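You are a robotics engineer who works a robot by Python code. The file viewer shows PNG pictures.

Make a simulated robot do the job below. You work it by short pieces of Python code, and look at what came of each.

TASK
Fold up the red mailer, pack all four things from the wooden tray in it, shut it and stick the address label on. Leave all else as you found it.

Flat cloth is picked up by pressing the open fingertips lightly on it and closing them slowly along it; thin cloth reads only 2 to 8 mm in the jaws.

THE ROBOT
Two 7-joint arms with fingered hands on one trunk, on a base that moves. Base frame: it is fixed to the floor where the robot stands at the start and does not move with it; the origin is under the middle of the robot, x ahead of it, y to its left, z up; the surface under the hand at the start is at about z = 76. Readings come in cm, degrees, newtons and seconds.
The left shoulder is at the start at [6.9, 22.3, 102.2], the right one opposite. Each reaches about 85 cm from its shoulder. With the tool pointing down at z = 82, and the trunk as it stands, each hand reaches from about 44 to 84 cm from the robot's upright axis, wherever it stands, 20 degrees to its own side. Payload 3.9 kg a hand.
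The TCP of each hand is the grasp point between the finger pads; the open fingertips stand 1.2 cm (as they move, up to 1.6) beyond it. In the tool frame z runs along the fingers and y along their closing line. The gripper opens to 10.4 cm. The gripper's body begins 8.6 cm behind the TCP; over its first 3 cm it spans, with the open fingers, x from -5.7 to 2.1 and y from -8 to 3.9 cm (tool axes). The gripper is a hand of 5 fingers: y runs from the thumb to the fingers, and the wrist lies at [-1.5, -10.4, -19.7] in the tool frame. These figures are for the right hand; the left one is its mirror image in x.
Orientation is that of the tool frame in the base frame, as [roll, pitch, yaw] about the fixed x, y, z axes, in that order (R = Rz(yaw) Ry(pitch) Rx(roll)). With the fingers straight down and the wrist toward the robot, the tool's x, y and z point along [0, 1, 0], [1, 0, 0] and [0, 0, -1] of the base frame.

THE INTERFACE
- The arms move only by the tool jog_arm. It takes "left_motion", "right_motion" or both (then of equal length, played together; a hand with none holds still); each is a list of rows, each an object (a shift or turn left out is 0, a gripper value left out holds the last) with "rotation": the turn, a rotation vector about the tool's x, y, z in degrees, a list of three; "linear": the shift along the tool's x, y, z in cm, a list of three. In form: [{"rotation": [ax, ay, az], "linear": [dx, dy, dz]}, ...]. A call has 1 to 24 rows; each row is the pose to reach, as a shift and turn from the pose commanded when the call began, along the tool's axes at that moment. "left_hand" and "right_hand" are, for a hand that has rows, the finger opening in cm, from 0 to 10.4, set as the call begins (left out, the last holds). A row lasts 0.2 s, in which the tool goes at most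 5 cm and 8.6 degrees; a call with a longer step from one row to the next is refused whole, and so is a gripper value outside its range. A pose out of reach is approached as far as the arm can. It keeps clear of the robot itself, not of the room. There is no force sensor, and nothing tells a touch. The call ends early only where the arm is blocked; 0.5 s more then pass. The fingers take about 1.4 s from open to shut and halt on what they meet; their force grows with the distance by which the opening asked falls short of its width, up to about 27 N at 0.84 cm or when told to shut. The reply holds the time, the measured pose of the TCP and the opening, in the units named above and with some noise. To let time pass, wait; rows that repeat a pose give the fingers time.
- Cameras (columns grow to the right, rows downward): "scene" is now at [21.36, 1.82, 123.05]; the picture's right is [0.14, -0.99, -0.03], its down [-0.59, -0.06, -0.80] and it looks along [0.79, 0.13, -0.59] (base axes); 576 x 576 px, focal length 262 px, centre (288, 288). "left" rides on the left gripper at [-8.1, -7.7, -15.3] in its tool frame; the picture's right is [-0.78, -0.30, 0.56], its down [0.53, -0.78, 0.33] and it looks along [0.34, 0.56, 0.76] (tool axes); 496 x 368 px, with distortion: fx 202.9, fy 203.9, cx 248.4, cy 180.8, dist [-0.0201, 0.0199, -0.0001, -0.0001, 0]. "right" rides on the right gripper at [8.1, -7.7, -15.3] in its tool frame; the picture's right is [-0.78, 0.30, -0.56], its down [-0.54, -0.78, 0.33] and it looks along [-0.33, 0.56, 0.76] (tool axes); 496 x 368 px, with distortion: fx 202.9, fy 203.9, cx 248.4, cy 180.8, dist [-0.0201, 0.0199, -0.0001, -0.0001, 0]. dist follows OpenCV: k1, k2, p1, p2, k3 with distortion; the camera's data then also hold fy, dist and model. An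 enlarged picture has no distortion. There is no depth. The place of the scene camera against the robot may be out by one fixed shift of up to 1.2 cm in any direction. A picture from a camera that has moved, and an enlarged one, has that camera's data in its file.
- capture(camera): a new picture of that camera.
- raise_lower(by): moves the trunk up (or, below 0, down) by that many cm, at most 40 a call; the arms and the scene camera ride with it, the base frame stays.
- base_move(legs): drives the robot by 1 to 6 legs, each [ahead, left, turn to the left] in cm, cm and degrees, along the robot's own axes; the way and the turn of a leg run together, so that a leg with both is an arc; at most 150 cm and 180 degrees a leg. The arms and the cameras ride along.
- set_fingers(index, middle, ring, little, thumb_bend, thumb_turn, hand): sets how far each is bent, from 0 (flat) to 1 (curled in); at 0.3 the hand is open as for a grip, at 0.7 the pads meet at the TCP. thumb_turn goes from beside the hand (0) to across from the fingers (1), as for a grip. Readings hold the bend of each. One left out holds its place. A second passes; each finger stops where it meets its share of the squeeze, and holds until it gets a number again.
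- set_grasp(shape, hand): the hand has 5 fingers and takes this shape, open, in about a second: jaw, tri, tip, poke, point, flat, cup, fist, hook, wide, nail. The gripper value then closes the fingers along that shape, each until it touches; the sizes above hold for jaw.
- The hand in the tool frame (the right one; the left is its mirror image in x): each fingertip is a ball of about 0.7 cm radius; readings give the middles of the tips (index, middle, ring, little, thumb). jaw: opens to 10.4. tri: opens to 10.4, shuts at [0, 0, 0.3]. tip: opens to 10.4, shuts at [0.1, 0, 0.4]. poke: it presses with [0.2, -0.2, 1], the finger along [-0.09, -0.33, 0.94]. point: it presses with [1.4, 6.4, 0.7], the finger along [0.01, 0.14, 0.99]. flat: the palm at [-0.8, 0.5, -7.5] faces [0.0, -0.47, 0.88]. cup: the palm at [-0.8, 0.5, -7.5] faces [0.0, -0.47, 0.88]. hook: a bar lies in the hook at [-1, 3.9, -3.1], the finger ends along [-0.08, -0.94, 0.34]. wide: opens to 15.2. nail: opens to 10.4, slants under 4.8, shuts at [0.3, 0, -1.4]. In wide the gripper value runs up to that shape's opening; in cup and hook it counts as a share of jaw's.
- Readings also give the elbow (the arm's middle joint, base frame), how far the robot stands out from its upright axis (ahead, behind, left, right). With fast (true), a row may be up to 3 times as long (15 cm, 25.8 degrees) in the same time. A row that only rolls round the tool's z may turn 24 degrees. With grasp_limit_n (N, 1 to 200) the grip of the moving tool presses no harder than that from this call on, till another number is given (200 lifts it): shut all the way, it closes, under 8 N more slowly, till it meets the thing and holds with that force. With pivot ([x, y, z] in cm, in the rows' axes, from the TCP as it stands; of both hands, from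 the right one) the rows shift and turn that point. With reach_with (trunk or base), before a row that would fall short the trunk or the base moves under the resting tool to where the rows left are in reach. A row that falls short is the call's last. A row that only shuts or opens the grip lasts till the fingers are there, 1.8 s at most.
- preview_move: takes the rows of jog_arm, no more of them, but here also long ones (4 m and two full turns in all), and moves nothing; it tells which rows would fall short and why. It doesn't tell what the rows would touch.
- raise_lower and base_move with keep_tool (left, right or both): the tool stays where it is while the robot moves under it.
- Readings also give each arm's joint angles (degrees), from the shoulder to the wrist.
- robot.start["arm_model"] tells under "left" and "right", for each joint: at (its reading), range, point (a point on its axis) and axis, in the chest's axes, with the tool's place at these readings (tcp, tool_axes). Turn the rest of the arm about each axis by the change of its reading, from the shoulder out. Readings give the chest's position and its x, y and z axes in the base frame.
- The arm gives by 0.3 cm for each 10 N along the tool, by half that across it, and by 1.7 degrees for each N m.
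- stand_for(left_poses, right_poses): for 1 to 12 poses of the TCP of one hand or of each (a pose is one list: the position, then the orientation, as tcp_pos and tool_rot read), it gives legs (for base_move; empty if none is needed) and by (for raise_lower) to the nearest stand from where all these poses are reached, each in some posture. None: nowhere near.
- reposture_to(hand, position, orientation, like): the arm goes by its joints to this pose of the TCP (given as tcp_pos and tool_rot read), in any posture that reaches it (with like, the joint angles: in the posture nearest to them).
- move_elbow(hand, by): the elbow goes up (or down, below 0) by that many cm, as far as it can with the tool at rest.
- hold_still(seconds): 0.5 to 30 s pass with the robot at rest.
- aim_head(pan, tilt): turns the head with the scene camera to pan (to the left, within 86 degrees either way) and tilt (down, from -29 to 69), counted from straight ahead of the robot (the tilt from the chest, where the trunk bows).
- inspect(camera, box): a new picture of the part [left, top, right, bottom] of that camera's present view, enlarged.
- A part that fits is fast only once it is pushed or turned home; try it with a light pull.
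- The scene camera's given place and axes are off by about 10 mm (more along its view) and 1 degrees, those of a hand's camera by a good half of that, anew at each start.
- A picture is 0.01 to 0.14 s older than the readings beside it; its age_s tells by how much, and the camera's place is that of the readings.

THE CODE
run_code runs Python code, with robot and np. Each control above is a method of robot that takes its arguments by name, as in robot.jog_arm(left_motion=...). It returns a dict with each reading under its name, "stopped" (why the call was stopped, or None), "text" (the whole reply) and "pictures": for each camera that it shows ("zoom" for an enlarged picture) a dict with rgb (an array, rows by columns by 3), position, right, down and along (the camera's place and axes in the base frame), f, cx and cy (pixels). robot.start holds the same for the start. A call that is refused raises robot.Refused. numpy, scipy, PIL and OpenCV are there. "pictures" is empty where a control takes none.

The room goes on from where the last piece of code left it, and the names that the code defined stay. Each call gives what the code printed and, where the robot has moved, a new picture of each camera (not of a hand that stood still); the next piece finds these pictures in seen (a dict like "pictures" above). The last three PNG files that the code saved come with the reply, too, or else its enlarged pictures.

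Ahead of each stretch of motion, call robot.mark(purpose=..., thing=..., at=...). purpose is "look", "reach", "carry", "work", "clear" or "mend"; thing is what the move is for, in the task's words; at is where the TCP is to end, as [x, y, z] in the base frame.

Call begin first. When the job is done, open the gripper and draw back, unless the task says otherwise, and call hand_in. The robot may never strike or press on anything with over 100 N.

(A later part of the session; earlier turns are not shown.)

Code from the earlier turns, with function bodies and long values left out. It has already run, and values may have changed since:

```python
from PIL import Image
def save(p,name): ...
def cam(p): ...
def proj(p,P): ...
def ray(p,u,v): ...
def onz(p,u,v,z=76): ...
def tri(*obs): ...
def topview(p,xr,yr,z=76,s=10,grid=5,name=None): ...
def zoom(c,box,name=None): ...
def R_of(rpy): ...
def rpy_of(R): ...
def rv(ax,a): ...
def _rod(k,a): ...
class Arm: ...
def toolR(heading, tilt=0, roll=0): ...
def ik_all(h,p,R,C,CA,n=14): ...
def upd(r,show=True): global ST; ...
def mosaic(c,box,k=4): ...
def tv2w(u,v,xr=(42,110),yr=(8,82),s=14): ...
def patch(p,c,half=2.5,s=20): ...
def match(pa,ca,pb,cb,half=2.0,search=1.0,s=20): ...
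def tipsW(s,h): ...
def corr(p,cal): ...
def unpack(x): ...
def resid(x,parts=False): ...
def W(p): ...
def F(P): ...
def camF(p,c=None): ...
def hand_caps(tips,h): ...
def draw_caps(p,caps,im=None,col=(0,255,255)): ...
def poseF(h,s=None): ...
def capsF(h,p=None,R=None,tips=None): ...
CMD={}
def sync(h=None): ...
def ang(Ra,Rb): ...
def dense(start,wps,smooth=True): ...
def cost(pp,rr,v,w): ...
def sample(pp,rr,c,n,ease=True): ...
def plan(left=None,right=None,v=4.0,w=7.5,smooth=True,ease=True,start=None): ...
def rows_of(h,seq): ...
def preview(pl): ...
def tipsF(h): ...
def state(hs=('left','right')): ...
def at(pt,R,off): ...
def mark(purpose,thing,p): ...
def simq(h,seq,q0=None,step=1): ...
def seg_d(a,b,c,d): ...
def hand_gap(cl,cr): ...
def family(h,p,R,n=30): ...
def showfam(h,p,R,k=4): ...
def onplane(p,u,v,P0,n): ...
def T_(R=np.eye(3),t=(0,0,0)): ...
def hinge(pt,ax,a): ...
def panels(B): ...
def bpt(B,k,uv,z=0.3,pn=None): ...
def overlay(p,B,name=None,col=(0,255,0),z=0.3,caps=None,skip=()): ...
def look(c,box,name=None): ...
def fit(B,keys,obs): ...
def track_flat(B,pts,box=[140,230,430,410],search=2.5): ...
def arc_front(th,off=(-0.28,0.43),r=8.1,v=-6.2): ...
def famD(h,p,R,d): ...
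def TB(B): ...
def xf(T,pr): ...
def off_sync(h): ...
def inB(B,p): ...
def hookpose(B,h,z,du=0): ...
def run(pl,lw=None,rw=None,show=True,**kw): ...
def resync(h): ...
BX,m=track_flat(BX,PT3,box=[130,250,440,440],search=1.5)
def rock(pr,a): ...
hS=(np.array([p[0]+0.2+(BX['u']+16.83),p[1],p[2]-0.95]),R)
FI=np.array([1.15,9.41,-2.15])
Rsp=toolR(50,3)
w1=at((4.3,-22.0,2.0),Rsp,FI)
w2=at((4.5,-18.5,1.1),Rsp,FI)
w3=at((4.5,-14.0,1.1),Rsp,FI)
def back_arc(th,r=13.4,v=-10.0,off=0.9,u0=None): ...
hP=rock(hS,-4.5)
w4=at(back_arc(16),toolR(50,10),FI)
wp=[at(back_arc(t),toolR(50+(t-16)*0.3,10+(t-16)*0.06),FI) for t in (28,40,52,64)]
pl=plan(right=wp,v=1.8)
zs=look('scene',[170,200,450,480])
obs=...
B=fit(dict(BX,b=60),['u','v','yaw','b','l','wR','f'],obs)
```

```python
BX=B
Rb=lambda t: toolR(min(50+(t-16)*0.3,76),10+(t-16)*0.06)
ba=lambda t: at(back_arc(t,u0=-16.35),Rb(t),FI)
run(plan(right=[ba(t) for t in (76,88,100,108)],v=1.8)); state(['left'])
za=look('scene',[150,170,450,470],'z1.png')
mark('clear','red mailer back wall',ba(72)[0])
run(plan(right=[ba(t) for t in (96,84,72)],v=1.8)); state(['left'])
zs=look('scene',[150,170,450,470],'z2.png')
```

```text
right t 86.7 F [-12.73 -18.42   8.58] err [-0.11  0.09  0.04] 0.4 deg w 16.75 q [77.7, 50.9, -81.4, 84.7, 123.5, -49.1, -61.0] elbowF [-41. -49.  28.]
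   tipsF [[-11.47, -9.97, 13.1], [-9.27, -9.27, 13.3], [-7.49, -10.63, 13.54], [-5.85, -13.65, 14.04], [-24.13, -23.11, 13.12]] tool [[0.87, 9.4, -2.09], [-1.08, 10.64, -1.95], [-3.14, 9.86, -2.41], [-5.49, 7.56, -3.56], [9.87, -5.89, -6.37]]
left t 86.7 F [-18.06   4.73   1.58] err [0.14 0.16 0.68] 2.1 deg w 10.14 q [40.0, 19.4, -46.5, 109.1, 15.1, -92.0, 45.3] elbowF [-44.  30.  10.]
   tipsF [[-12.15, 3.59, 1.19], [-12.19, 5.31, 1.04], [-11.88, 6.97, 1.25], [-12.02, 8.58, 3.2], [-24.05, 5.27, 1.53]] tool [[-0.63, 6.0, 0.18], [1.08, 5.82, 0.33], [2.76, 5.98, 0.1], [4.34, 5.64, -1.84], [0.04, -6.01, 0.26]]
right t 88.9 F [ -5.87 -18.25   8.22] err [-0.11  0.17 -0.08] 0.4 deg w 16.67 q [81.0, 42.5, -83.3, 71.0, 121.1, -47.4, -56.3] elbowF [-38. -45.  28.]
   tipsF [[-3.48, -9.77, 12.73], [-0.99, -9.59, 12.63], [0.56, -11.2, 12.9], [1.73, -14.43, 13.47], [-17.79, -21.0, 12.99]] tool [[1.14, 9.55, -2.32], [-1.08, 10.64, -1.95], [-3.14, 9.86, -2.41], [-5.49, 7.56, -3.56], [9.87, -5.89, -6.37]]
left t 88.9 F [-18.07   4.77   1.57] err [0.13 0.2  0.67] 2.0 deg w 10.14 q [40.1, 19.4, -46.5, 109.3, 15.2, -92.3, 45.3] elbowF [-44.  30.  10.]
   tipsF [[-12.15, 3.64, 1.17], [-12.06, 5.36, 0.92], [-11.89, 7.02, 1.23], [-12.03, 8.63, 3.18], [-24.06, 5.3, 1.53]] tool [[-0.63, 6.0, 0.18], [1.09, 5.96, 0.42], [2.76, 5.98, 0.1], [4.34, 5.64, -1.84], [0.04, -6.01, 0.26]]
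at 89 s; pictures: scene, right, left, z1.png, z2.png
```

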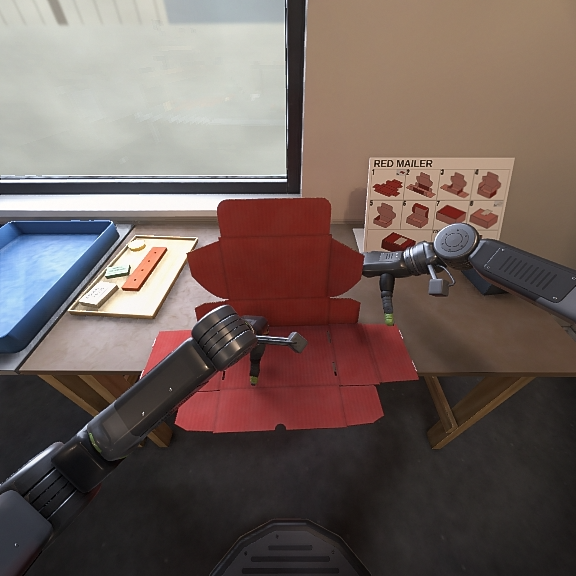

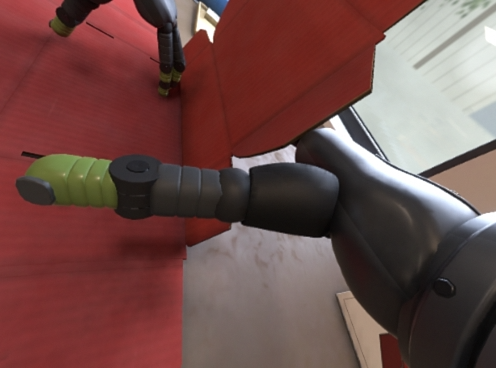

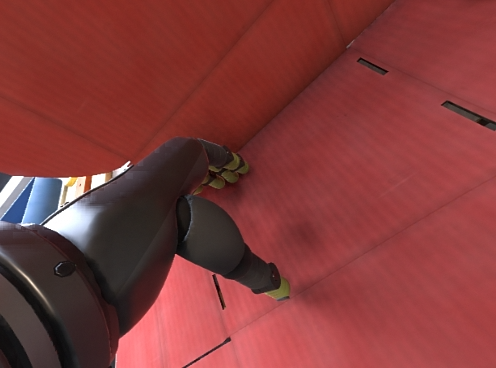

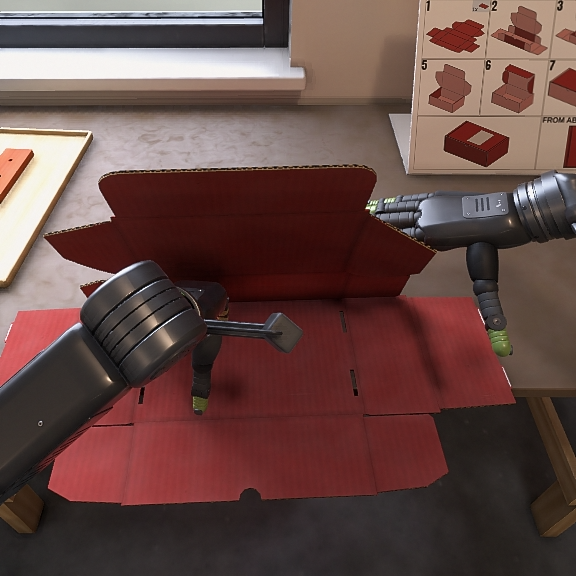

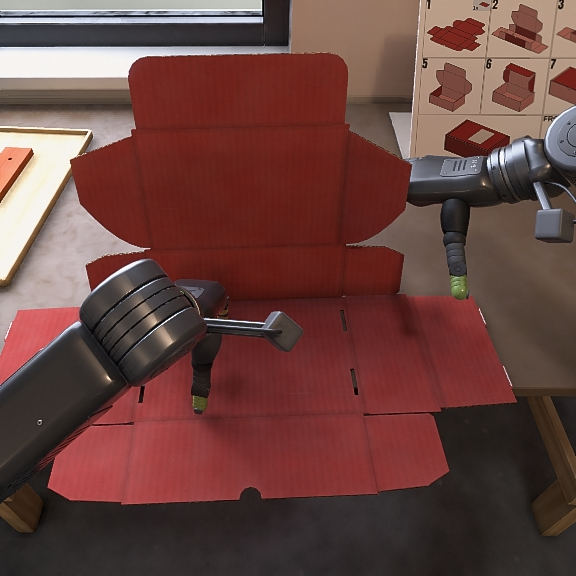

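```python
zr=camF(seen['right'],'right')
obs=[(zs,'base',(4.2,-11.9),(344,320)),(zs,'base',(-4.2,-11.9),(354,381)),(zs,'iR',(-7.3,-29.15),(515,402)),(zs,'efR',(-14.2,-19.65),(450,471)),(zs,'f',(-16.05,-12.25),(377,493)),(zs,'f',(-16.05,12.25),(122,503)),(zs,'efL',(-14.2,19.65),(48,488)),
(zs,'ebR',(14.2,-19.65),(403,254)),(zs,'ebL',(14.2,19.65),(86,264)),(zs,'l',(31.3,11.5),(131,130)),(zs,'l',(31.3,-11.5),(349,124)),(zs,'wL',(28.1,18.6),(70,160)),(zs,'wR',(28.1,-18.6),(411,164))]
B=fit(dict(BX,b=75,wR=20),['u','v','yaw','b','l','wR'],obs)
obs=[(za,'l',(31.3,11.5),(111,217)),(za,'l',(31.3,-11.5),(369,211)),(za,'wL',(28.1,18.6),(44,236)),(za,'wR',(28.1,-18.6),(437,251)),(za,'ebL',(14.2,19.65),(80,286)),(za,'b',(15.95,-12.25),(349,275))]
Ba=fit(dict(B,b=105),['b','l','wR'],obs)
Image.fromarray(np.hstack([overlay(za,Ba),overlay(zs,B)])).save('z1.png')
T=np.linalg.inv(panels(B)['l'][0]); print('index in lid frame',(T@np.r_[tipsF('right')[0],1]).round(2))
overlay(zr,B,'z2.png');
```

```text
fit {'u': -16.71, 'v': 0.34, 'yaw': 2.53, 'b': 73.95, 'l': 4.41, 'wR': 27.48} res [0.12 0.01 0.1  0.14 0.1  0.16 0.09 0.04 0.01 0.07 0.09 0.04 0.  ]
fit {'b': 106.71, 'l': 2.67, 'wR': 22.46} res [0.07 0.06 0.01 0.07 0.23 0.19]
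index in lid frame [ 21.27 -10.68  -1.42   1.  ]
at 89 s; pictures: z1.png, z2.png
```

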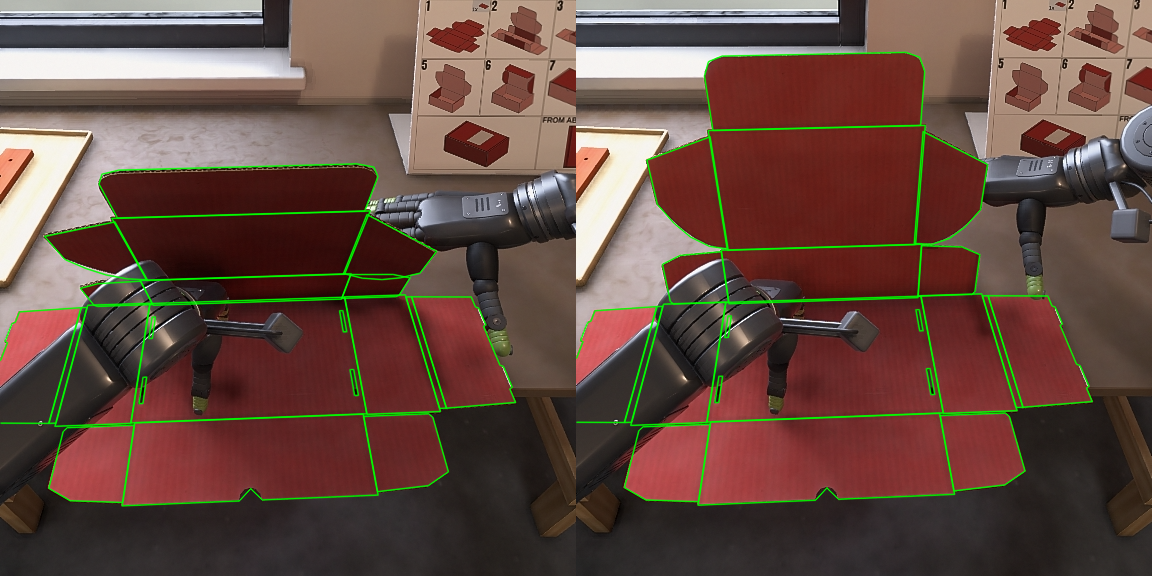

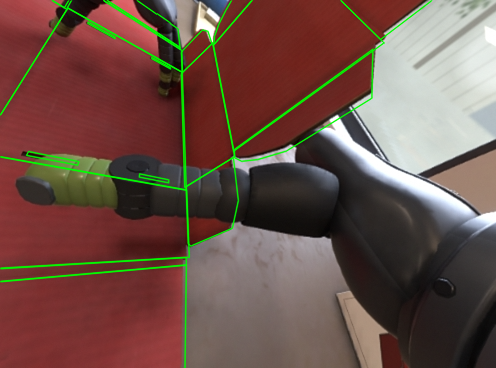

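```python
BX=B
run(plan(right=[ba(t) for t in (62,52)],v=1.8))
zs=look('scene',[150,170,450,470],'z1.png'); zoom('right',[150,0,398,184],'z2.png');
```

```text
right t 90.0 F [ -2.88 -18.12   5.96] err [-0.18  0.07 -0.07] 0.3 deg w 16.68 q [80.1, 37.5, -84.0, 63.2, 118.7, -44.7, -53.3] elbowF [-36. -43.  28.]
   tipsF [[0.42, -9.85, 10.26], [2.92, -9.92, 10.12], [4.3, -11.68, 10.4], [5.15, -15.0, 11.03], [-14.95, -19.56, 10.96]] tool [[1.14, 9.55, -2.32], [-1.08, 10.64, -1.95], [-3.14, 9.86, -2.41], [-5.49, 7.56, -3.56], [9.87, -5.89, -6.37]]
at 90 s; pictures: scene, right, z1.png, z2.png
```

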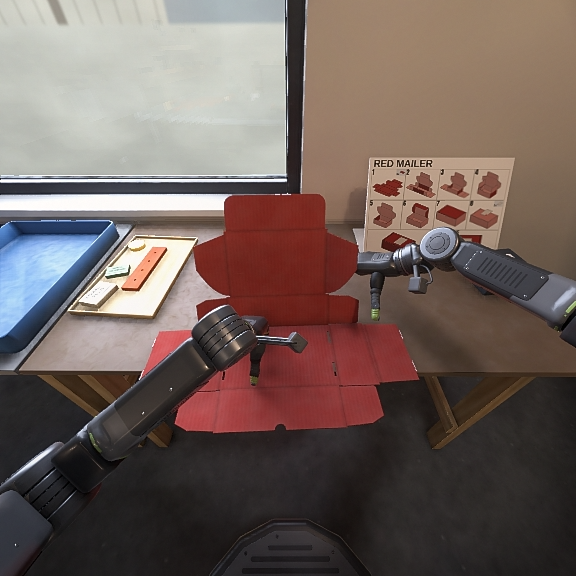

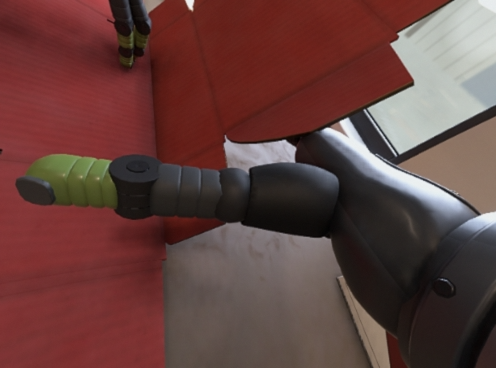

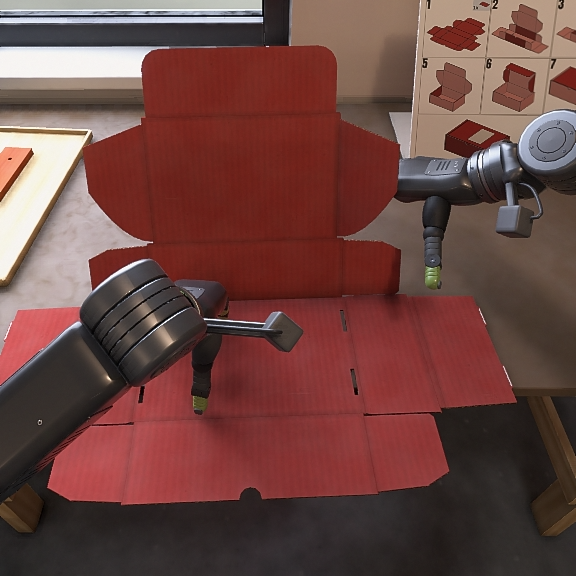

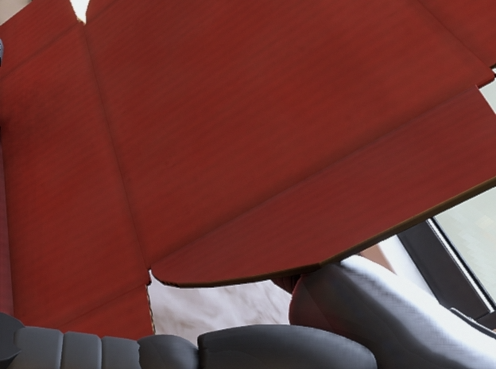

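```python
zr=camF(seen['right'],'right')
obs=[(zs,'ebR',(14.2,-19.65),(400,250)),(zs,'ebL',(14.2,19.65),(89,260)),(zs,'l',(31.3,11.5),(141,118)),(zs,'l',(31.3,-11.5),(341,113)),(zs,'wL',(28.1,18.6),(83,147)),(zs,'wR',(28.1,-18.6),(398,145)),(zs,'b',(15.95,11.5),(152,241)),(zs,'b',(15.95,-11.5),(338,237)),(zr,'wR',(28.1,-18.6),(392,42)),(zr,'wR',(22.6,-18.6),(414,84))][:8]
B=fit(dict(BX,b=65,wR=20),['b','l','wR'],obs)
T=np.linalg.inv(panels(B)['l'][0]); print('index in lid frame',(T@np.r_[tipsF('right')[0],1]).round(2))
overlay(zr,B,'z2.png',caps=capsF('right'));
```

```text
fit {'b': 60.96, 'l': 3.21, 'wR': 31.24} res [0.07 0.14 0.08 0.13 0.11 0.02 0.32 0.16]
index in lid frame [ 20.86 -10.93  -2.84   1.  ]
at 90 s; pictures: z2.png
```

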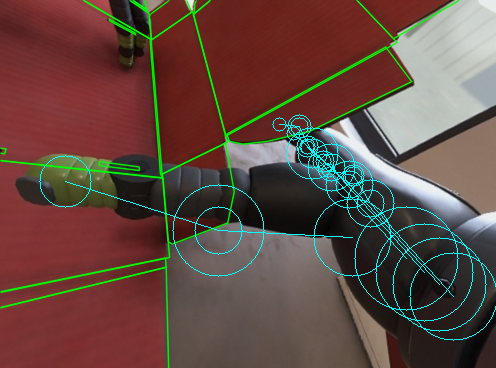

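```python
BX=B
run(plan(right=[at(back_arc(38,u0=-16.35)+[0,-1,0],toolR(60,12),FI)],v=1.8))
zs=look('scene',[150,170,450,470],'z1.png'); zoom('right',[150,0,398,184],'z2.png');
```

```text
right t 90.9 F [ -0.65 -19.01   3.43] err [ 0.02  0.15 -0.16] 0.4 deg w 16.68 q [77.6, 33.0, -81.4, 53.1, 120.3, -46.8, -59.8] elbowF [-35. -40.  26.]
   tipsF [[2.78, -10.77, 7.69], [5.28, -10.88, 7.54], [6.64, -12.65, 7.82], [7.44, -15.98, 8.45], [-12.72, -20.27, 8.48]] tool [[1.14, 9.55, -2.32], [-1.08, 10.64, -1.95], [-3.14, 9.86, -2.41], [-5.49, 7.56, -3.56], [9.87, -5.89, -6.37]]
at 91 s; pictures: scene, right, z1.png, z2.png
```

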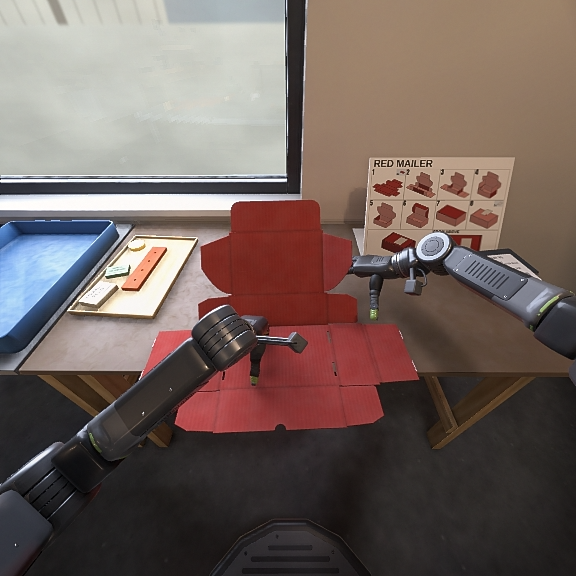

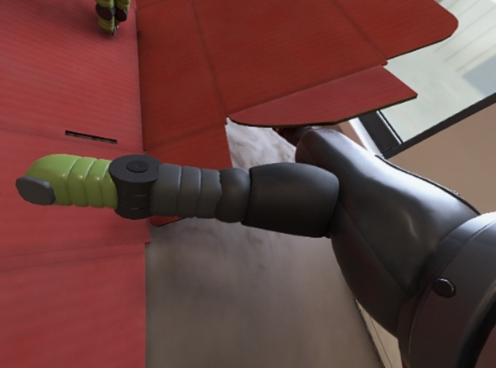

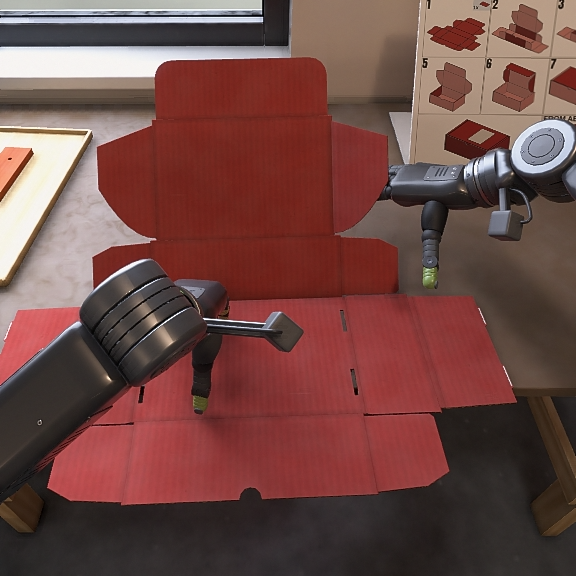

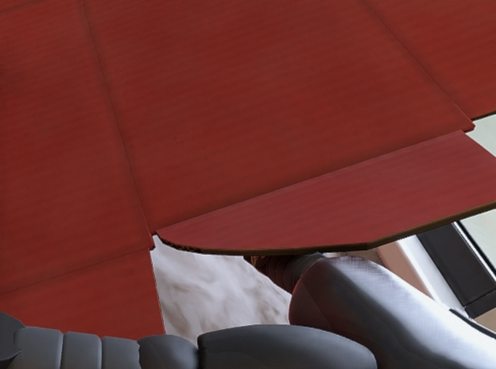

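```python
zr=camF(seen['right'],'right')
obs=[(zs,'ebR',(14.2,-19.65),(396,248)),(zs,'ebL',(14.2,19.65),(92,257)),(zs,'l',(31.3,11.5),(152,121)),(zs,'l',(31.3,-11.5),(332,116)),(zs,'wL',(28.1,18.6),(97,147)),(zs,'wR',(28.1,-18.6),(388,136)),(zs,'b',(15.95,11.5),(157,238)),(zs,'b',(15.95,-11.5),(334,234)),(zr,'wR',(28.1,-18.6),(417,95)),(zr,'l',(31.3,-11.5),(386,63))]
B=fit(dict(BX,b=48,wR=25),['b','l','wR','wL'],obs)
T=np.linalg.inv(panels(B)['l'][0]); print('index in lid frame',(T@np.r_[tipsF('right')[0],1]).round(2))
overlay(zr,B,'z2.png'); zoom('right',[250,90,374,182],'z1.png'); zoom('scene',[320,235,392,307],'z3.png');
```

```text
fit {'b': 47.74, 'l': -0.04, 'wR': 26.05, 'wL': -0.14} res [0.12 0.09 0.03 0.08 0.04 0.12 0.36 0.2  0.1  0.04]
index in lid frame [ 20.95 -11.96  -2.94   1.  ]
at 91 s; pictures: z2.png, z1.png, z3.png
```

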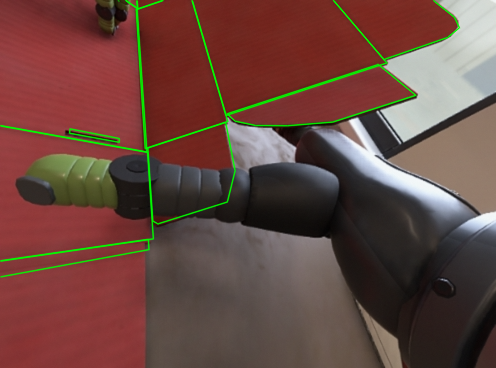

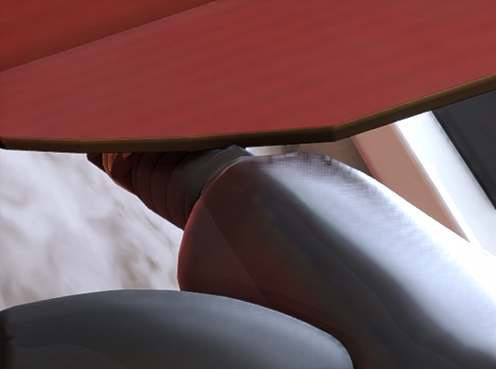

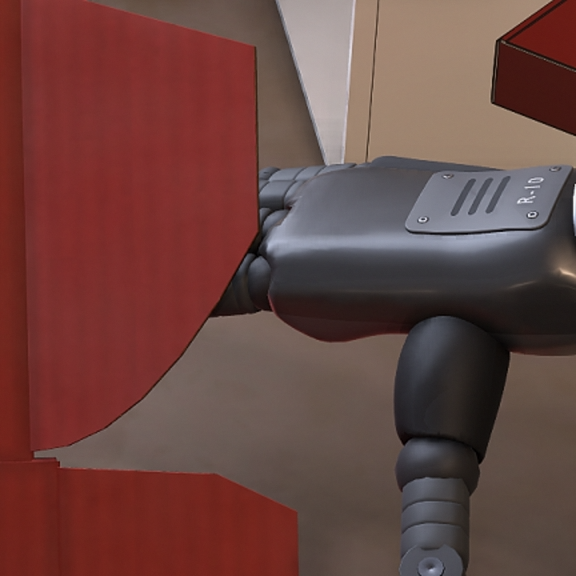

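```python
BX=B
def hold_pose(B,uv,hd,dz=0.,tips=None,h='left',tilt=0.5):
    R=toolR(hd+B['yaw'],tilt); p=inB(B,[uv[0],uv[1],0]); p[2]=0.95+0.35+dz; return (p,R)
p,R=CMD['left']
HW=hold_pose(BX,(1.3,25.2),-28,1.2)
pl=plan(left=[(p+[-1.0,0.5,2.6],toolR(-6,0)),(HW[0]+[-1.5,-5,1.5],toolR(-20,0)),HW]); preview(pl)
mark('reach','red mailer left wing, to hold it down',HW[0]); run(pl,lw=8); resync('left')
tp=tipsF('left'); print(tp[:,2])
dz=0.93-tp[[0,1,4],2].mean()
run(plan(left=[(CMD['left'][0]+[0,0,dz-0.85],CMD['left'][1])],v=0.8))
```

```text
9 rows; every row is in reach
left fingertips at the last pose, as now bent (base frame): [[57.0, 68.8, 78.5], [58.0, 70.2, 78.3], [58.9, 71.6, 78.7], [59.3, 73.1, 80.5], [47.2, 75.7, 78.4]]
left t 93.9 F [-16.2   25.6    2.54] err [0.33 0.03 0.04] 0.3 deg w 7.88 q [32.2, 51.9, -28.8, 106.5, 54.5, -64.6, 5.9] elbowF [-52.  45.  17.]
   tipsF [[-12.18, 23.03, 2.17], [-11.47, 24.51, 2.28], [-10.7, 25.96, 2.63], [-10.04, 27.44, 4.08], [-20.59, 27.61, 2.09]] tool [[-0.6, 4.72, 0.42], [1.04, 4.73, 0.32], [2.69, 4.81, -0.03], [4.31, 4.79, -1.47], [-0.07, -4.84, 0.39]]
[2.17158875 2.27742752 2.63413619 4.07943047 2.08664256]
left t 94.9 F [-16.11  25.46   1.21] err [ 0.09 -0.14  0.77] 0.1 deg w 7.78 q [31.5, 50.9, -29.4, 104.8, 53.5, -62.9, 5.0] elbowF [-52.  45.  17.]
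   tipsF [[-12.1, 22.88, 0.84], [-11.49, 24.54, 1.04], [-10.61, 25.81, 1.31], [-9.95, 27.29, 2.76], [-20.61, 27.6, 0.79]] tool [[-0.6, 4.72, 0.42], [1.16, 4.56, 0.23], [2.69, 4.81, -0.03], [4.31, 4.79, -1.47], [-0.01, -4.99, 0.36]]
at 95 s; pictures: scene, left
```

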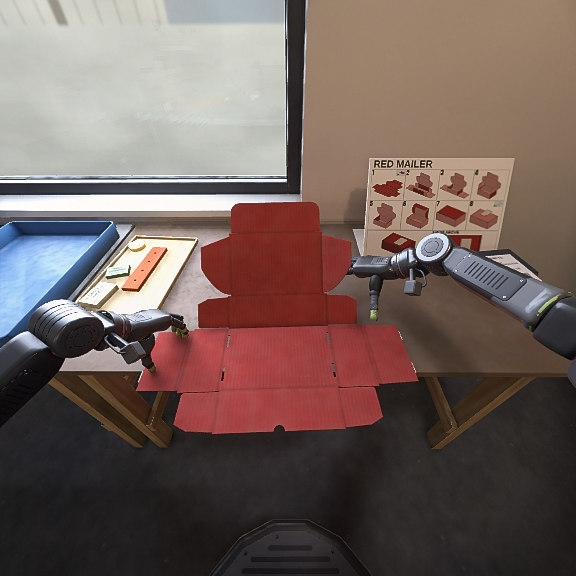

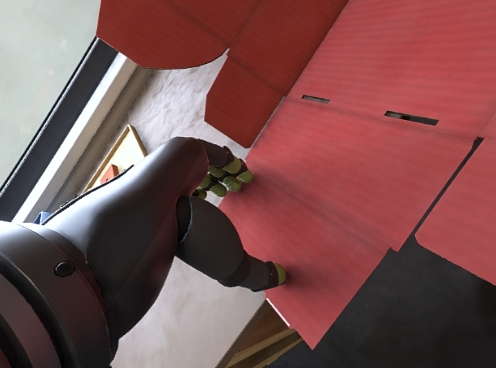

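```python
def refit_slots(B,box=[130,290,440,440],pts=None,search=1.5):
    pts=pts or [('base',(4.2,-11.9)),('base',(-4.2,-11.9)),('base',(4.2,11.9)),('efR',(-14.2,-19.65)),('efL',(-14.2,19.65)),('iR',(-7.3,-29.2)),('f',(-15.3,0))]
    return track_flat(B,pts,box,search)
BX,m=refit_slots(BX)
u0=BX['u']+0.35
ba=lambda t,v=-8.5: at(back_arc(t,u0=u0,v=v),toolR(min(56+(t-38)*0.35,80),14),FI)
pl=plan(right=[ba(50,-10)]+[ba(t) for t in (65,80,95,108,120)],v=2.2); preview(pl)
mark('work','red mailer back wall',ba(145)[0]); run(pl); state(['left'])
zs=look('scene',[130,190,450,510]); overlay(zs,dict(BX,b=120,l=2,wR=23),'z1.png');
```

```text
fit {'u': -16.92, 'v': 0.5, 'yaw': 2.19} res [0.02 0.07 0.05 0.05 0.05 0.02 0.05]
10 rows; every row is in reach
right fingertips at the last pose, as now bent (base frame): [[50.1, 38.6, 88.3], [52.5, 39.1, 88.1], [54.3, 37.6, 88.4], [55.8, 34.6, 89.0], [37.1, 25.8, 88.5]]
right t 97.5 F [-14.96 -17.05   7.79] err [-0.06  0.13 -0.01] 0.5 deg w 16.8 q [77.6, 51.1, -82.5, 88.1, 122.5, -49.7, -61.3] elbowF [-41. -49.  28.]
   tipsF [[-14.39, -8.28, 12.5], [-12.13, -7.57, 12.29], [-10.26, -8.8, 12.55], [-8.41, -11.69, 13.1], [-25.99, -22.42, 12.5]] tool [[1.01, 9.62, -2.43], [-1.08, 10.64, -1.95], [-3.14, 9.86, -2.41], [-5.49, 7.56, -3.56], [9.87, -5.89, -6.37]]
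left t 97.5 F [-16.15  25.48   1.26] err [ 0.04 -0.12  0.82] 0.4 deg w 8.1 q [31.6, 51.1, -29.4, 104.9, 53.8, -62.9, 4.6] elbowF [-52.  45.  17.]
   tipsF [[-12.16, 22.89, 0.89], [-11.14, 24.38, 0.9], [-10.65, 25.81, 1.36], [-9.98, 27.28, 2.81], [-20.45, 27.68, 0.92]] tool [[-0.6, 4.72, 0.42], [1.19, 4.99, 0.42], [2.69, 4.81, -0.03], [4.31, 4.79, -1.47], [0.1, -4.83, 0.28]]
at 97 s; pictures: scene, right, z1.png
```

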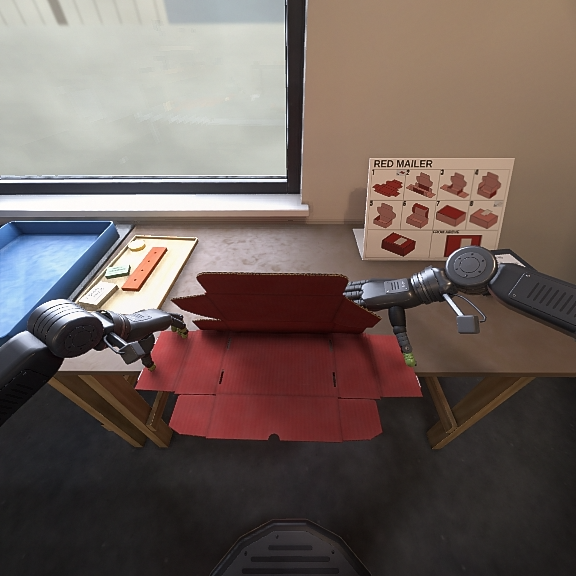

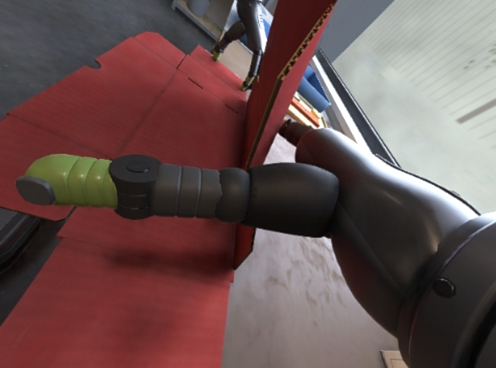

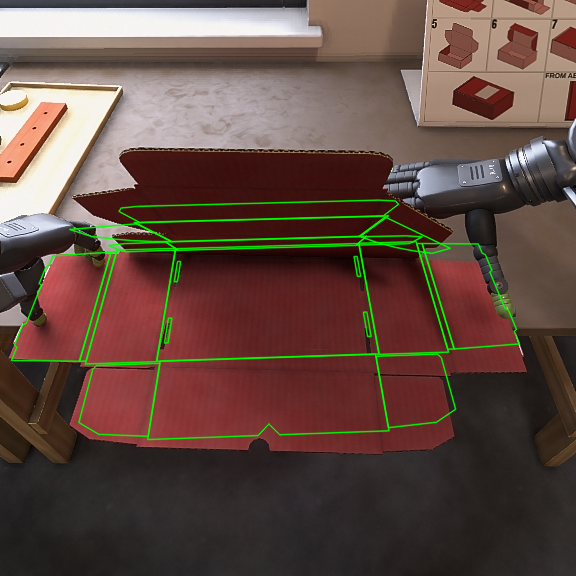

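```python
BX,m=refit_slots(dict(BX,u=-18.9,v=0.6,yaw=-2.2),box=[130,300,440,450],search=2,pts=[('base',(-4.2,-11.9)),('base',(-4.2,11.9)),('efR',(-14.2,-19.65)),('efL',(-14.2,19.65)),('iR',(-7.3,-29.2)),('f',(-15.3,0)),('iL',(-7.3,29.1))])
obs=[(zs,'l',(31.3,11.5),(135,187)),(zs,'wL',(28.1,18.6),(73,198)),(zs,'wR',(28.1,-18.6),(454,236)),(zs,'t',(38.9,0),(256,150))]
BX=fit(dict(BX,b=108,l=2,wR=23),['b','wR'],obs); overlay(zs,BX,'z1.png')
T=np.linalg.inv(panels(BX)['l'][0]); print('index in lid frame',(T@np.r_[tipsF('right')[0],1]).round(2))
```

```text
fit {'u': -18.4, 'v': 0.41, 'yaw': -1.26} res [0.01 0.04 0.04 0.02 0.04 0.04 0.02]
fit {'b': 110.34, 'wR': 24.9} res [0.02 0.03 0.21 0.09]
index in lid frame [20.8 -8.6 -0.8  1. ]
at 97 s; pictures: z1.png
```

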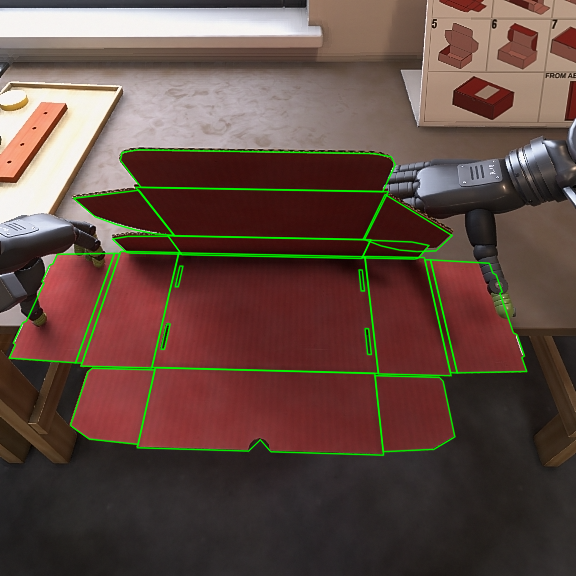

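```python
u0=BX['u']-0.19
ba=lambda t,r,v=-8.3: at(back_arc(t,r=r,u0=u0,v=v),toolR(80,12),FI)
pl=plan(right=[ba(120,11.8),ba(130,10.7),ba(140,9.8),ba(150,9.3),ba(161,9.2)],v=1.3); preview(pl)
mark('work','red mailer back wall',pl['right'][-1][0]); run(pl); upd(robot.hold_still(seconds=2),False); state(['left'])
za=look('scene',[130,250,450,570]); overlay(za,dict(BX,b=160,l=2),'z1.png');
```

```text
10 rows; every row is in reach
right fingertips at the last pose, as now bent (base frame): [[45.8, 39.4, 80.1], [48.0, 39.8, 79.9], [49.9, 38.3, 80.2], [51.4, 35.3, 80.8], [32.7, 26.6, 80.8]]
right t 100.0 F [-19.22 -16.94   0.57] err [0.21 0.18 0.68] 2.9 deg w 17.26 q [68.4, 54.0, -84.4, 93.5, 120.8, -40.2, -65.8] elbowF [-44. -50.  26.]
   tipsF [[-18.32, -7.79, 6.31], [-16.13, -7.46, 5.38], [-14.47, -8.78, 5.43], [-12.64, -11.69, 5.96], [-30.32, -22.26, 5.19]] tool [[0.82, 10.32, -3.22], [-1.26, 10.79, -2.12], [-3.14, 9.86, -2.41], [-5.49, 7.56, -3.56], [9.87, -5.89, -6.37]]
left t 102.1 F [-16.25  25.63   1.37] err [-0.05  0.03  0.93] 0.3 deg w 7.92 q [31.7, 51.0, -29.4, 104.7, 53.7, -63.1, 4.7] elbowF [-52.  45.  16.]
   tipsF [[-12.24, 23.06, 0.99], [-11.67, 24.66, 0.99], [-10.75, 25.99, 1.47], [-10.09, 27.45, 2.92], [-20.55, 27.67, 0.96]] tool [[-0.6, 4.72, 0.42], [1.09, 4.55, 0.43], [2.69, 4.81, -0.03], [4.31, 4.79, -1.47], [-0.02, -4.76, 0.36]]
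at 102 s; pictures: scene, right, z1.png
```

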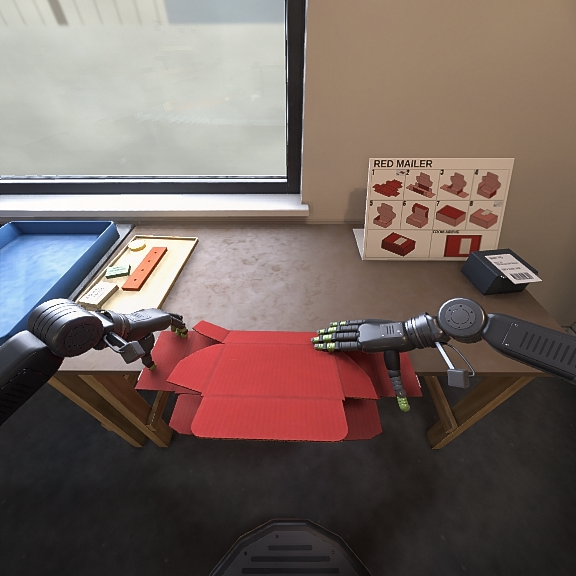

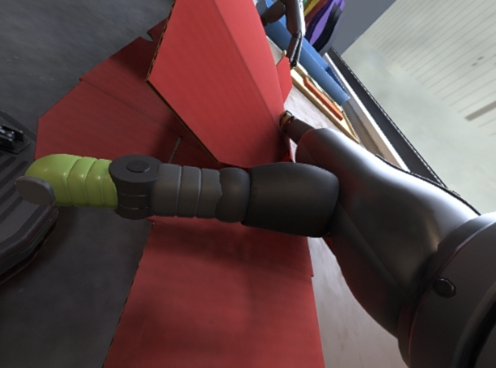

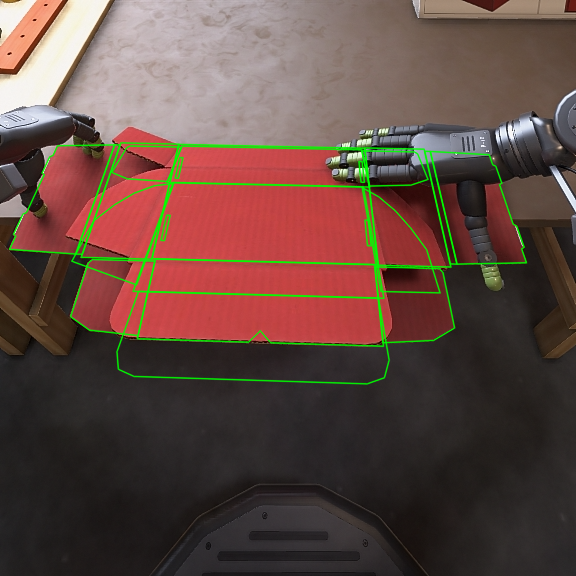

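```python
obs=[(za,'wL',(28.1,18.6),(78,257)),(za,'wL',(22.6,18.6),(66,238))][:0]+[(za,'wL',(28.1,18.6),(66,238)),(za,'l',(31.3,11.5),(134,259)),(za,'l',(31.3,-11.5),(386,268)),(za,'b',(15.95,11.5),(170,168)),(za,'t',(38.9,0),(252,342)),(za,'ebL',(14.2,19.65),(113,141))]
Ba=fit(dict(BX,b=140,ebL=-30),['b','l','ebL'],obs); overlay(za,Ba,'z1.png')
zoom('scene',[170,300,266,396],'z2.png')
mark('clear','red mailer back wall',ba(80,12)[0])
run(plan(right=[ba(140,10),ba(120,11.5),ba(100,12),ba(82,12)],v=1.8)); state(['left'])
zs=look('scene',[130,190,450,510],'z3.png')
```

```text
fit {'b': 146.03, 'l': 10.83, 'ebL': -20.86} res [0.25 0.45 0.06 0.2  0.26 0.07]
right t 105.8 F [ -8.44 -16.91   7.63] err [ 0.03  0.21 -0.17] 0.2 deg w 16.72 q [80.1, 40.1, -81.5, 68.8, 123.8, -57.5, -66.8] elbowF [-37. -44.  29.]
   tipsF [[-8.02, -8.03, 11.89], [-5.55, -7.14, 11.82], [-3.78, -8.45, 12.05], [-1.89, -11.31, 12.7], [-19.39, -22.2, 12.6]] tool [[1.11, 9.52, -2.32], [-1.17, 10.78, -1.98], [-3.14, 9.86, -2.41], [-5.49, 7.56, -3.56], [9.87, -5.89, -6.37]]
left t 105.8 F [-16.21  25.42   1.29] err [-0.02 -0.18  0.85] 0.2 deg w 7.93 q [31.6, 51.0, -29.4, 104.7, 53.6, -62.9, 4.7] elbowF [-52.  45.  16.]
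   tipsF [[-12.21, 22.84, 0.92], [-11.35, 24.22, 1.0], [-10.72, 25.77, 1.39], [-10.06, 27.24, 2.84], [-20.64, 27.51, 0.88]] tool [[-0.6, 4.72, 0.42], [1.01, 4.9, 0.35], [2.69, 4.81, -0.03], [4.31, 4.79, -1.47], [-0.02, -4.9, 0.35]]
at 106 s; pictures: scene, right, z1.png, z2.png, z3.png
```

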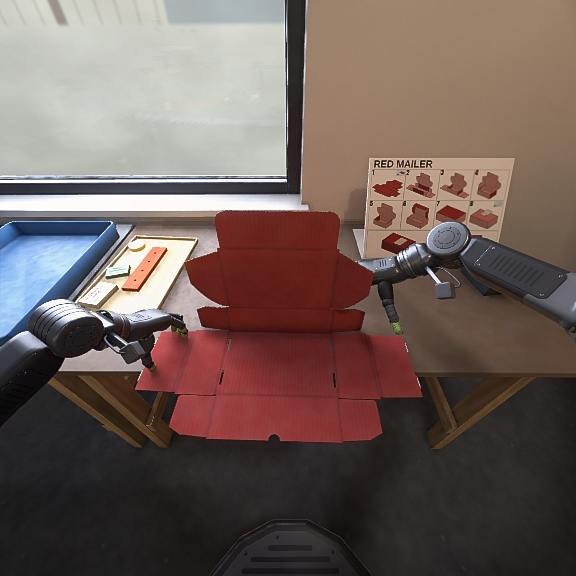

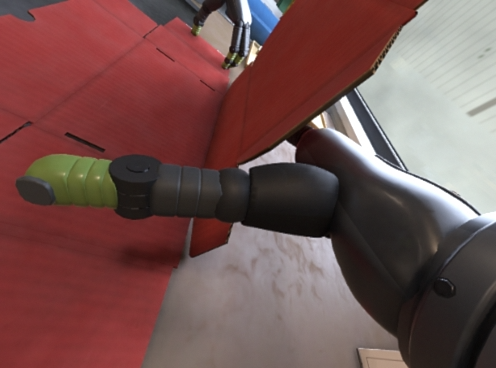

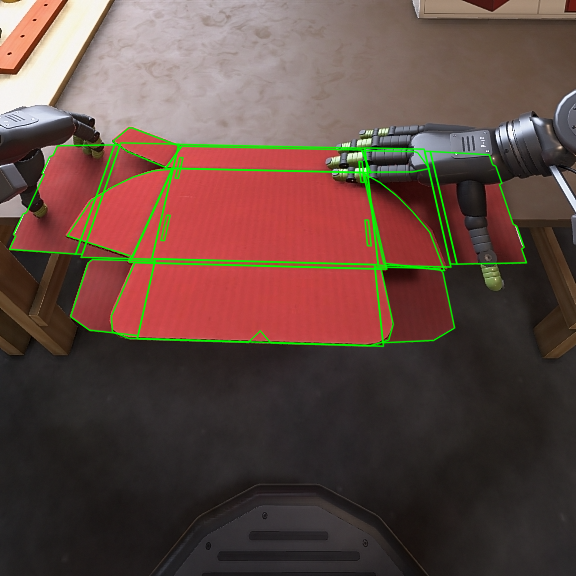

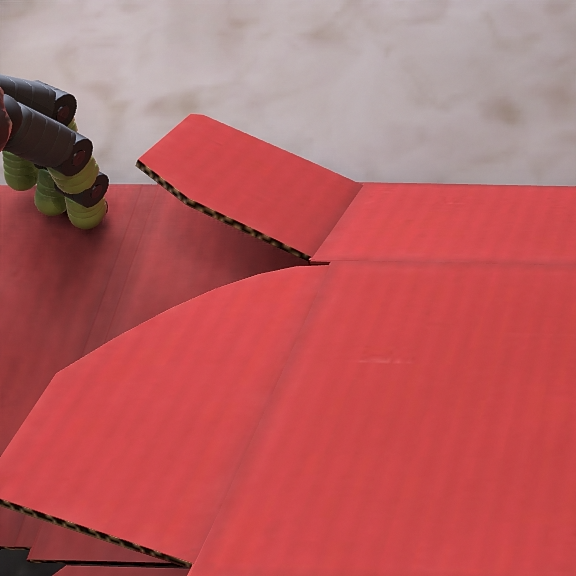

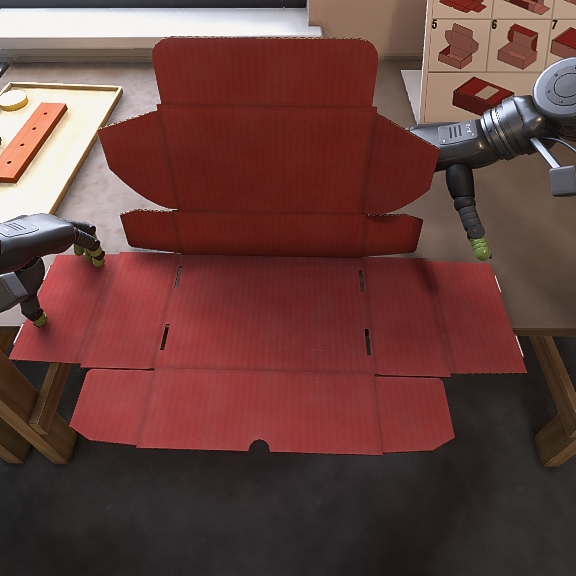

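```python
obs=[(zs,'ebR',(14.2,-19.65),(423,220)),(zs,'ebL',(14.2,19.65),(120,215)),(zs,'l',(31.3,11.5),(157,105)),(zs,'l',(31.3,-11.5),(377,107)),(zs,'wL',(28.1,18.6),(98,129)),(zs,'wR',(28.1,-18.6),(439,148)),(zs,'b',(15.95,11.5),(178,210)),(zs,'b',(15.95,-11.5),(366,214))]
B=fit(dict(BX,b=85),['b','l','wR','ebL','ebR'],obs)
p,R=CMD['right']
wp=[at((-5.5,-13,11),toolR(75,12),FI),at((-4.0,-21.5,10),toolR(62,12),FI)]
pl=plan(right=wp,v=2.0); preview(pl); run(pl)
zs=look('scene',[130,190,450,510],'z3.png')
```

```text
fit {'b': 83.88, 'l': 1.54, 'wR': 21.17, 'ebL': -7.04, 'ebR': -7.95} res [0.02 0.02 0.08 0.07 0.07 0.05 0.09 0.53]
9 rows; every row is in reach
right fingertips at the last pose, as now bent (base frame): [[59.1, 24.4, 86.1], [61.6, 24.2, 86.1], [62.8, 22.2, 86.3], [63.3, 18.9, 86.9], [42.8, 16.3, 86.9]]
right t 108.2 F [ -7.2  -29.82   5.76] err [-0.1  -0.05 -0.18] 0.1 deg w 16.72 q [76.0, 52.2, -79.3, 67.7, 125.0, -51.9, -65.4] elbowF [-42. -49.  28.]
   tipsF [[-4.03, -21.52, 10.02], [-1.4, -21.44, 9.95], [-0.13, -23.24, 10.17], [0.78, -26.54, 10.81], [-19.23, -31.46, 10.77]] tool [[1.11, 9.52, -2.32], [-1.17, 10.78, -1.98], [-3.14, 9.86, -2.41], [-5.49, 7.56, -3.56], [9.87, -5.89, -6.37]]
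at 108 s; pictures: scene, right, z3.png
```

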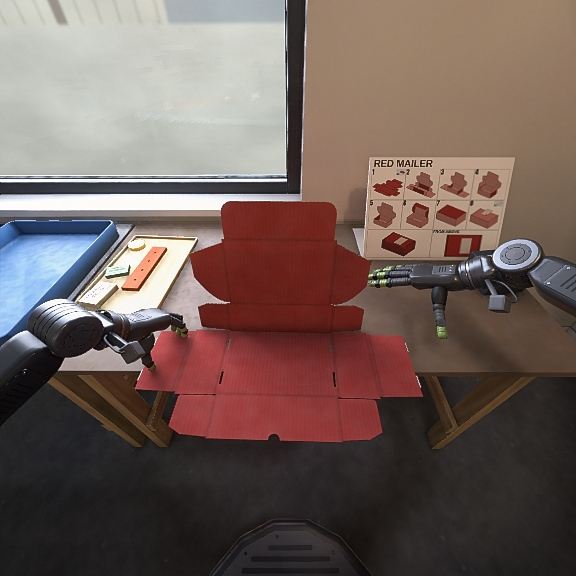

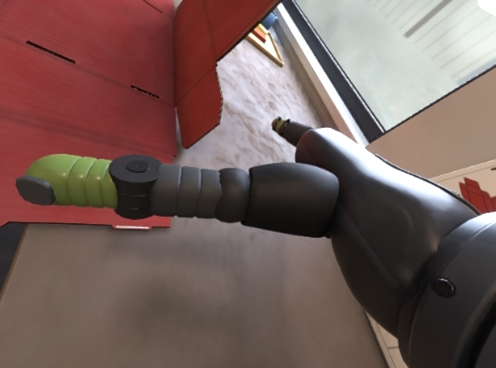

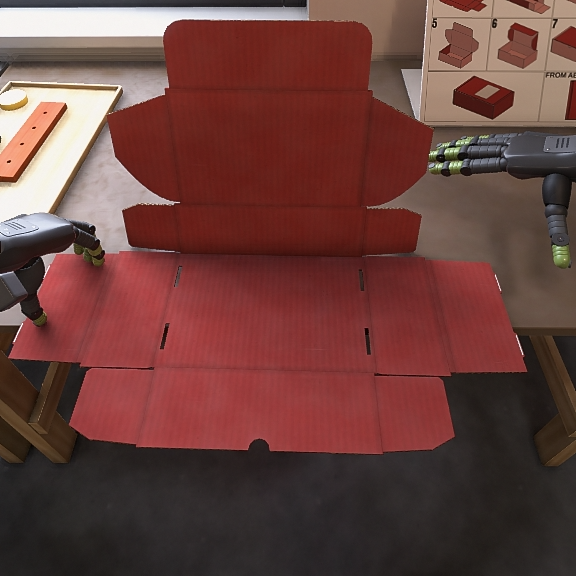

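```python
zr=camF(seen['right'],'right')
obs=[(zs,'ebR',(14.2,-19.65),(421,215)),(zs,'ebL',(14.2,19.65),(122,210)),(zs,'l',(31.3,11.5),(166,89)),(zs,'l',(31.3,-11.5),(373,91)),(zs,'wL',(28.1,18.6),(107,115)),(zs,'wR',(28.1,-18.6),(433,129)),(zs,'b',(15.95,11.5),(181,204)),(zs,'t',(38.9,0),(268,20))]
B=fit(dict(BX,b=75),['b','l','wR','ebL','ebR'],obs); BX=B; overlay(zr,B,'z1.png');
```

```text
fit {'b': 75.16, 'l': 1.15, 'wR': 21.8, 'ebL': -7.34, 'ebR': -8.58} res [0.01 0.02 0.05 0.07 0.1  0.02 0.08 0.06]
at 108 s; pictures: z1.png
```

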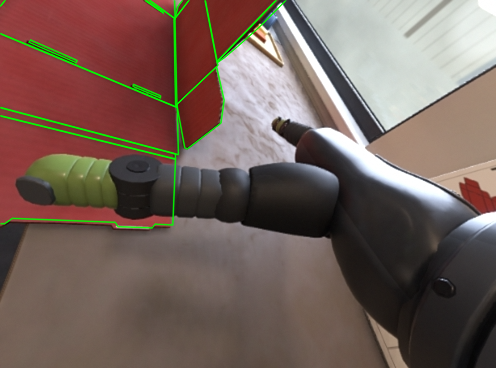

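```python
FRG=np.array([-3.14,9.86,-2.41])
def front_arc(th,r,v=-4.5,off=0.85,B=None):
    t=np.radians(th); B=B or BX
    return inB(B,np.array([-7.95,v,0.1])+r*np.array([-np.cos(t),0,np.sin(t)])+off*np.array([-np.sin(t),0,-np.cos(t)]))
fa=lambda t,r,ti,hd=35: at(front_arc(t,r),toolR(hd,ti),FRG)
HB=hold_pose(BX,(1.5,6.3),-88,1.3)
p,R=CMD['left']
Lw=[(p+[-0.5,0,4],R),(HB[0]+[-1,6,3],toolR(-60,0)),HB]
Rw=[at((-18,-22,9),toolR(55,12),FRG),at((-35,-12,6),toolR(42,16),FRG),at((-37.5,-5.5,0),toolR(35,20),FRG),at((-36.5,-4.5,-2.2),toolR(35,22),FRG)]
pl=plan(left=Lw,right=Rw); preview(pl)
for h in pl: print(h,[np.round(x) for x in simq(h,pl[h])[-1]])
FAW=[fa(-8,6.8,22),fa(10,6.8,22),fa(35,7,18),fa(60,7,12),fa(85,6.7,5),fa(110,6.2,-3),fa(130,5.8,-10),fa(147,5.6,-15)]
q=simq('right',pl['right'])[-1][0]
pl2=plan(right=FAW,start={'right':Rw[-1]},v=1.5)
for o in simq('right',pl2['right'],q,3): print(o[0].round(0),round(o[1],2),o[2].round(0))
print(min(hand_gap(capsF('left',*HB),capsF('right',*b)) for b in pl2['right']))
```

```text
16 rows; right hand would fall short: row 10, 11, 12, 13, 14, 15 (row 10: joint 4 at its end (1 is at the shoulder); short by 2.4 cm and 1.0 degrees; another posture of the arm reaches the last pose; with reach_with the robot looks for a place from which the rows are in reach)
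left fingertips at the last pose, as now bent (base frame): [[48.4, 49.1, 78.3], [50.1, 48.9, 78.3], [51.7, 48.7, 78.7], [53.3, 48.5, 80.2], [50.0, 58.5, 78.3]]
right fingertips at the last pose, as now bent (base frame): [[26.5, 48.6, 73.4], [28.6, 47.3, 73.6], [28.7, 45.0, 73.6], [27.6, 41.7, 73.8], [8.4, 48.8, 71.4]]
left [array([ 54.,  28., -46.,  85.,  80., -80., -51.]), np.float64(0.0), array([-40.,  34.,  16.])]
right [array([-17.,  40., -54., 131., -39., -38.,  50.]), np.float64(0.0), array([-72., -45.,  10.])]
[-16.  40. -54. 131. -38. -39.  49.] 0.01 [-71. -44.  10.]
[-10.  39. -55. 133. -30. -43.  45.] 0.0 [-68. -44.   9.]
[ -4.  39. -57. 142. -20. -57.  39.] 0.02 [-66. -44.   8.]
[ -1.  26. -45. 142.  -2. -72.  20.] 2.43 [-65. -38.   5.]
[ 10.  15. -37. 142.  10. -98.  12.] 0.78 [-58. -32.   3.]
[  27.   12.  -38.  130.   23. -113.   18.] 0.0 [-49. -30.   5.]
[  31.   14.  -40.  127.   26. -113.   21.] 0.0 [-48. -31.   6.]
4.966040978399692
at 108 s; pictures: scene
```

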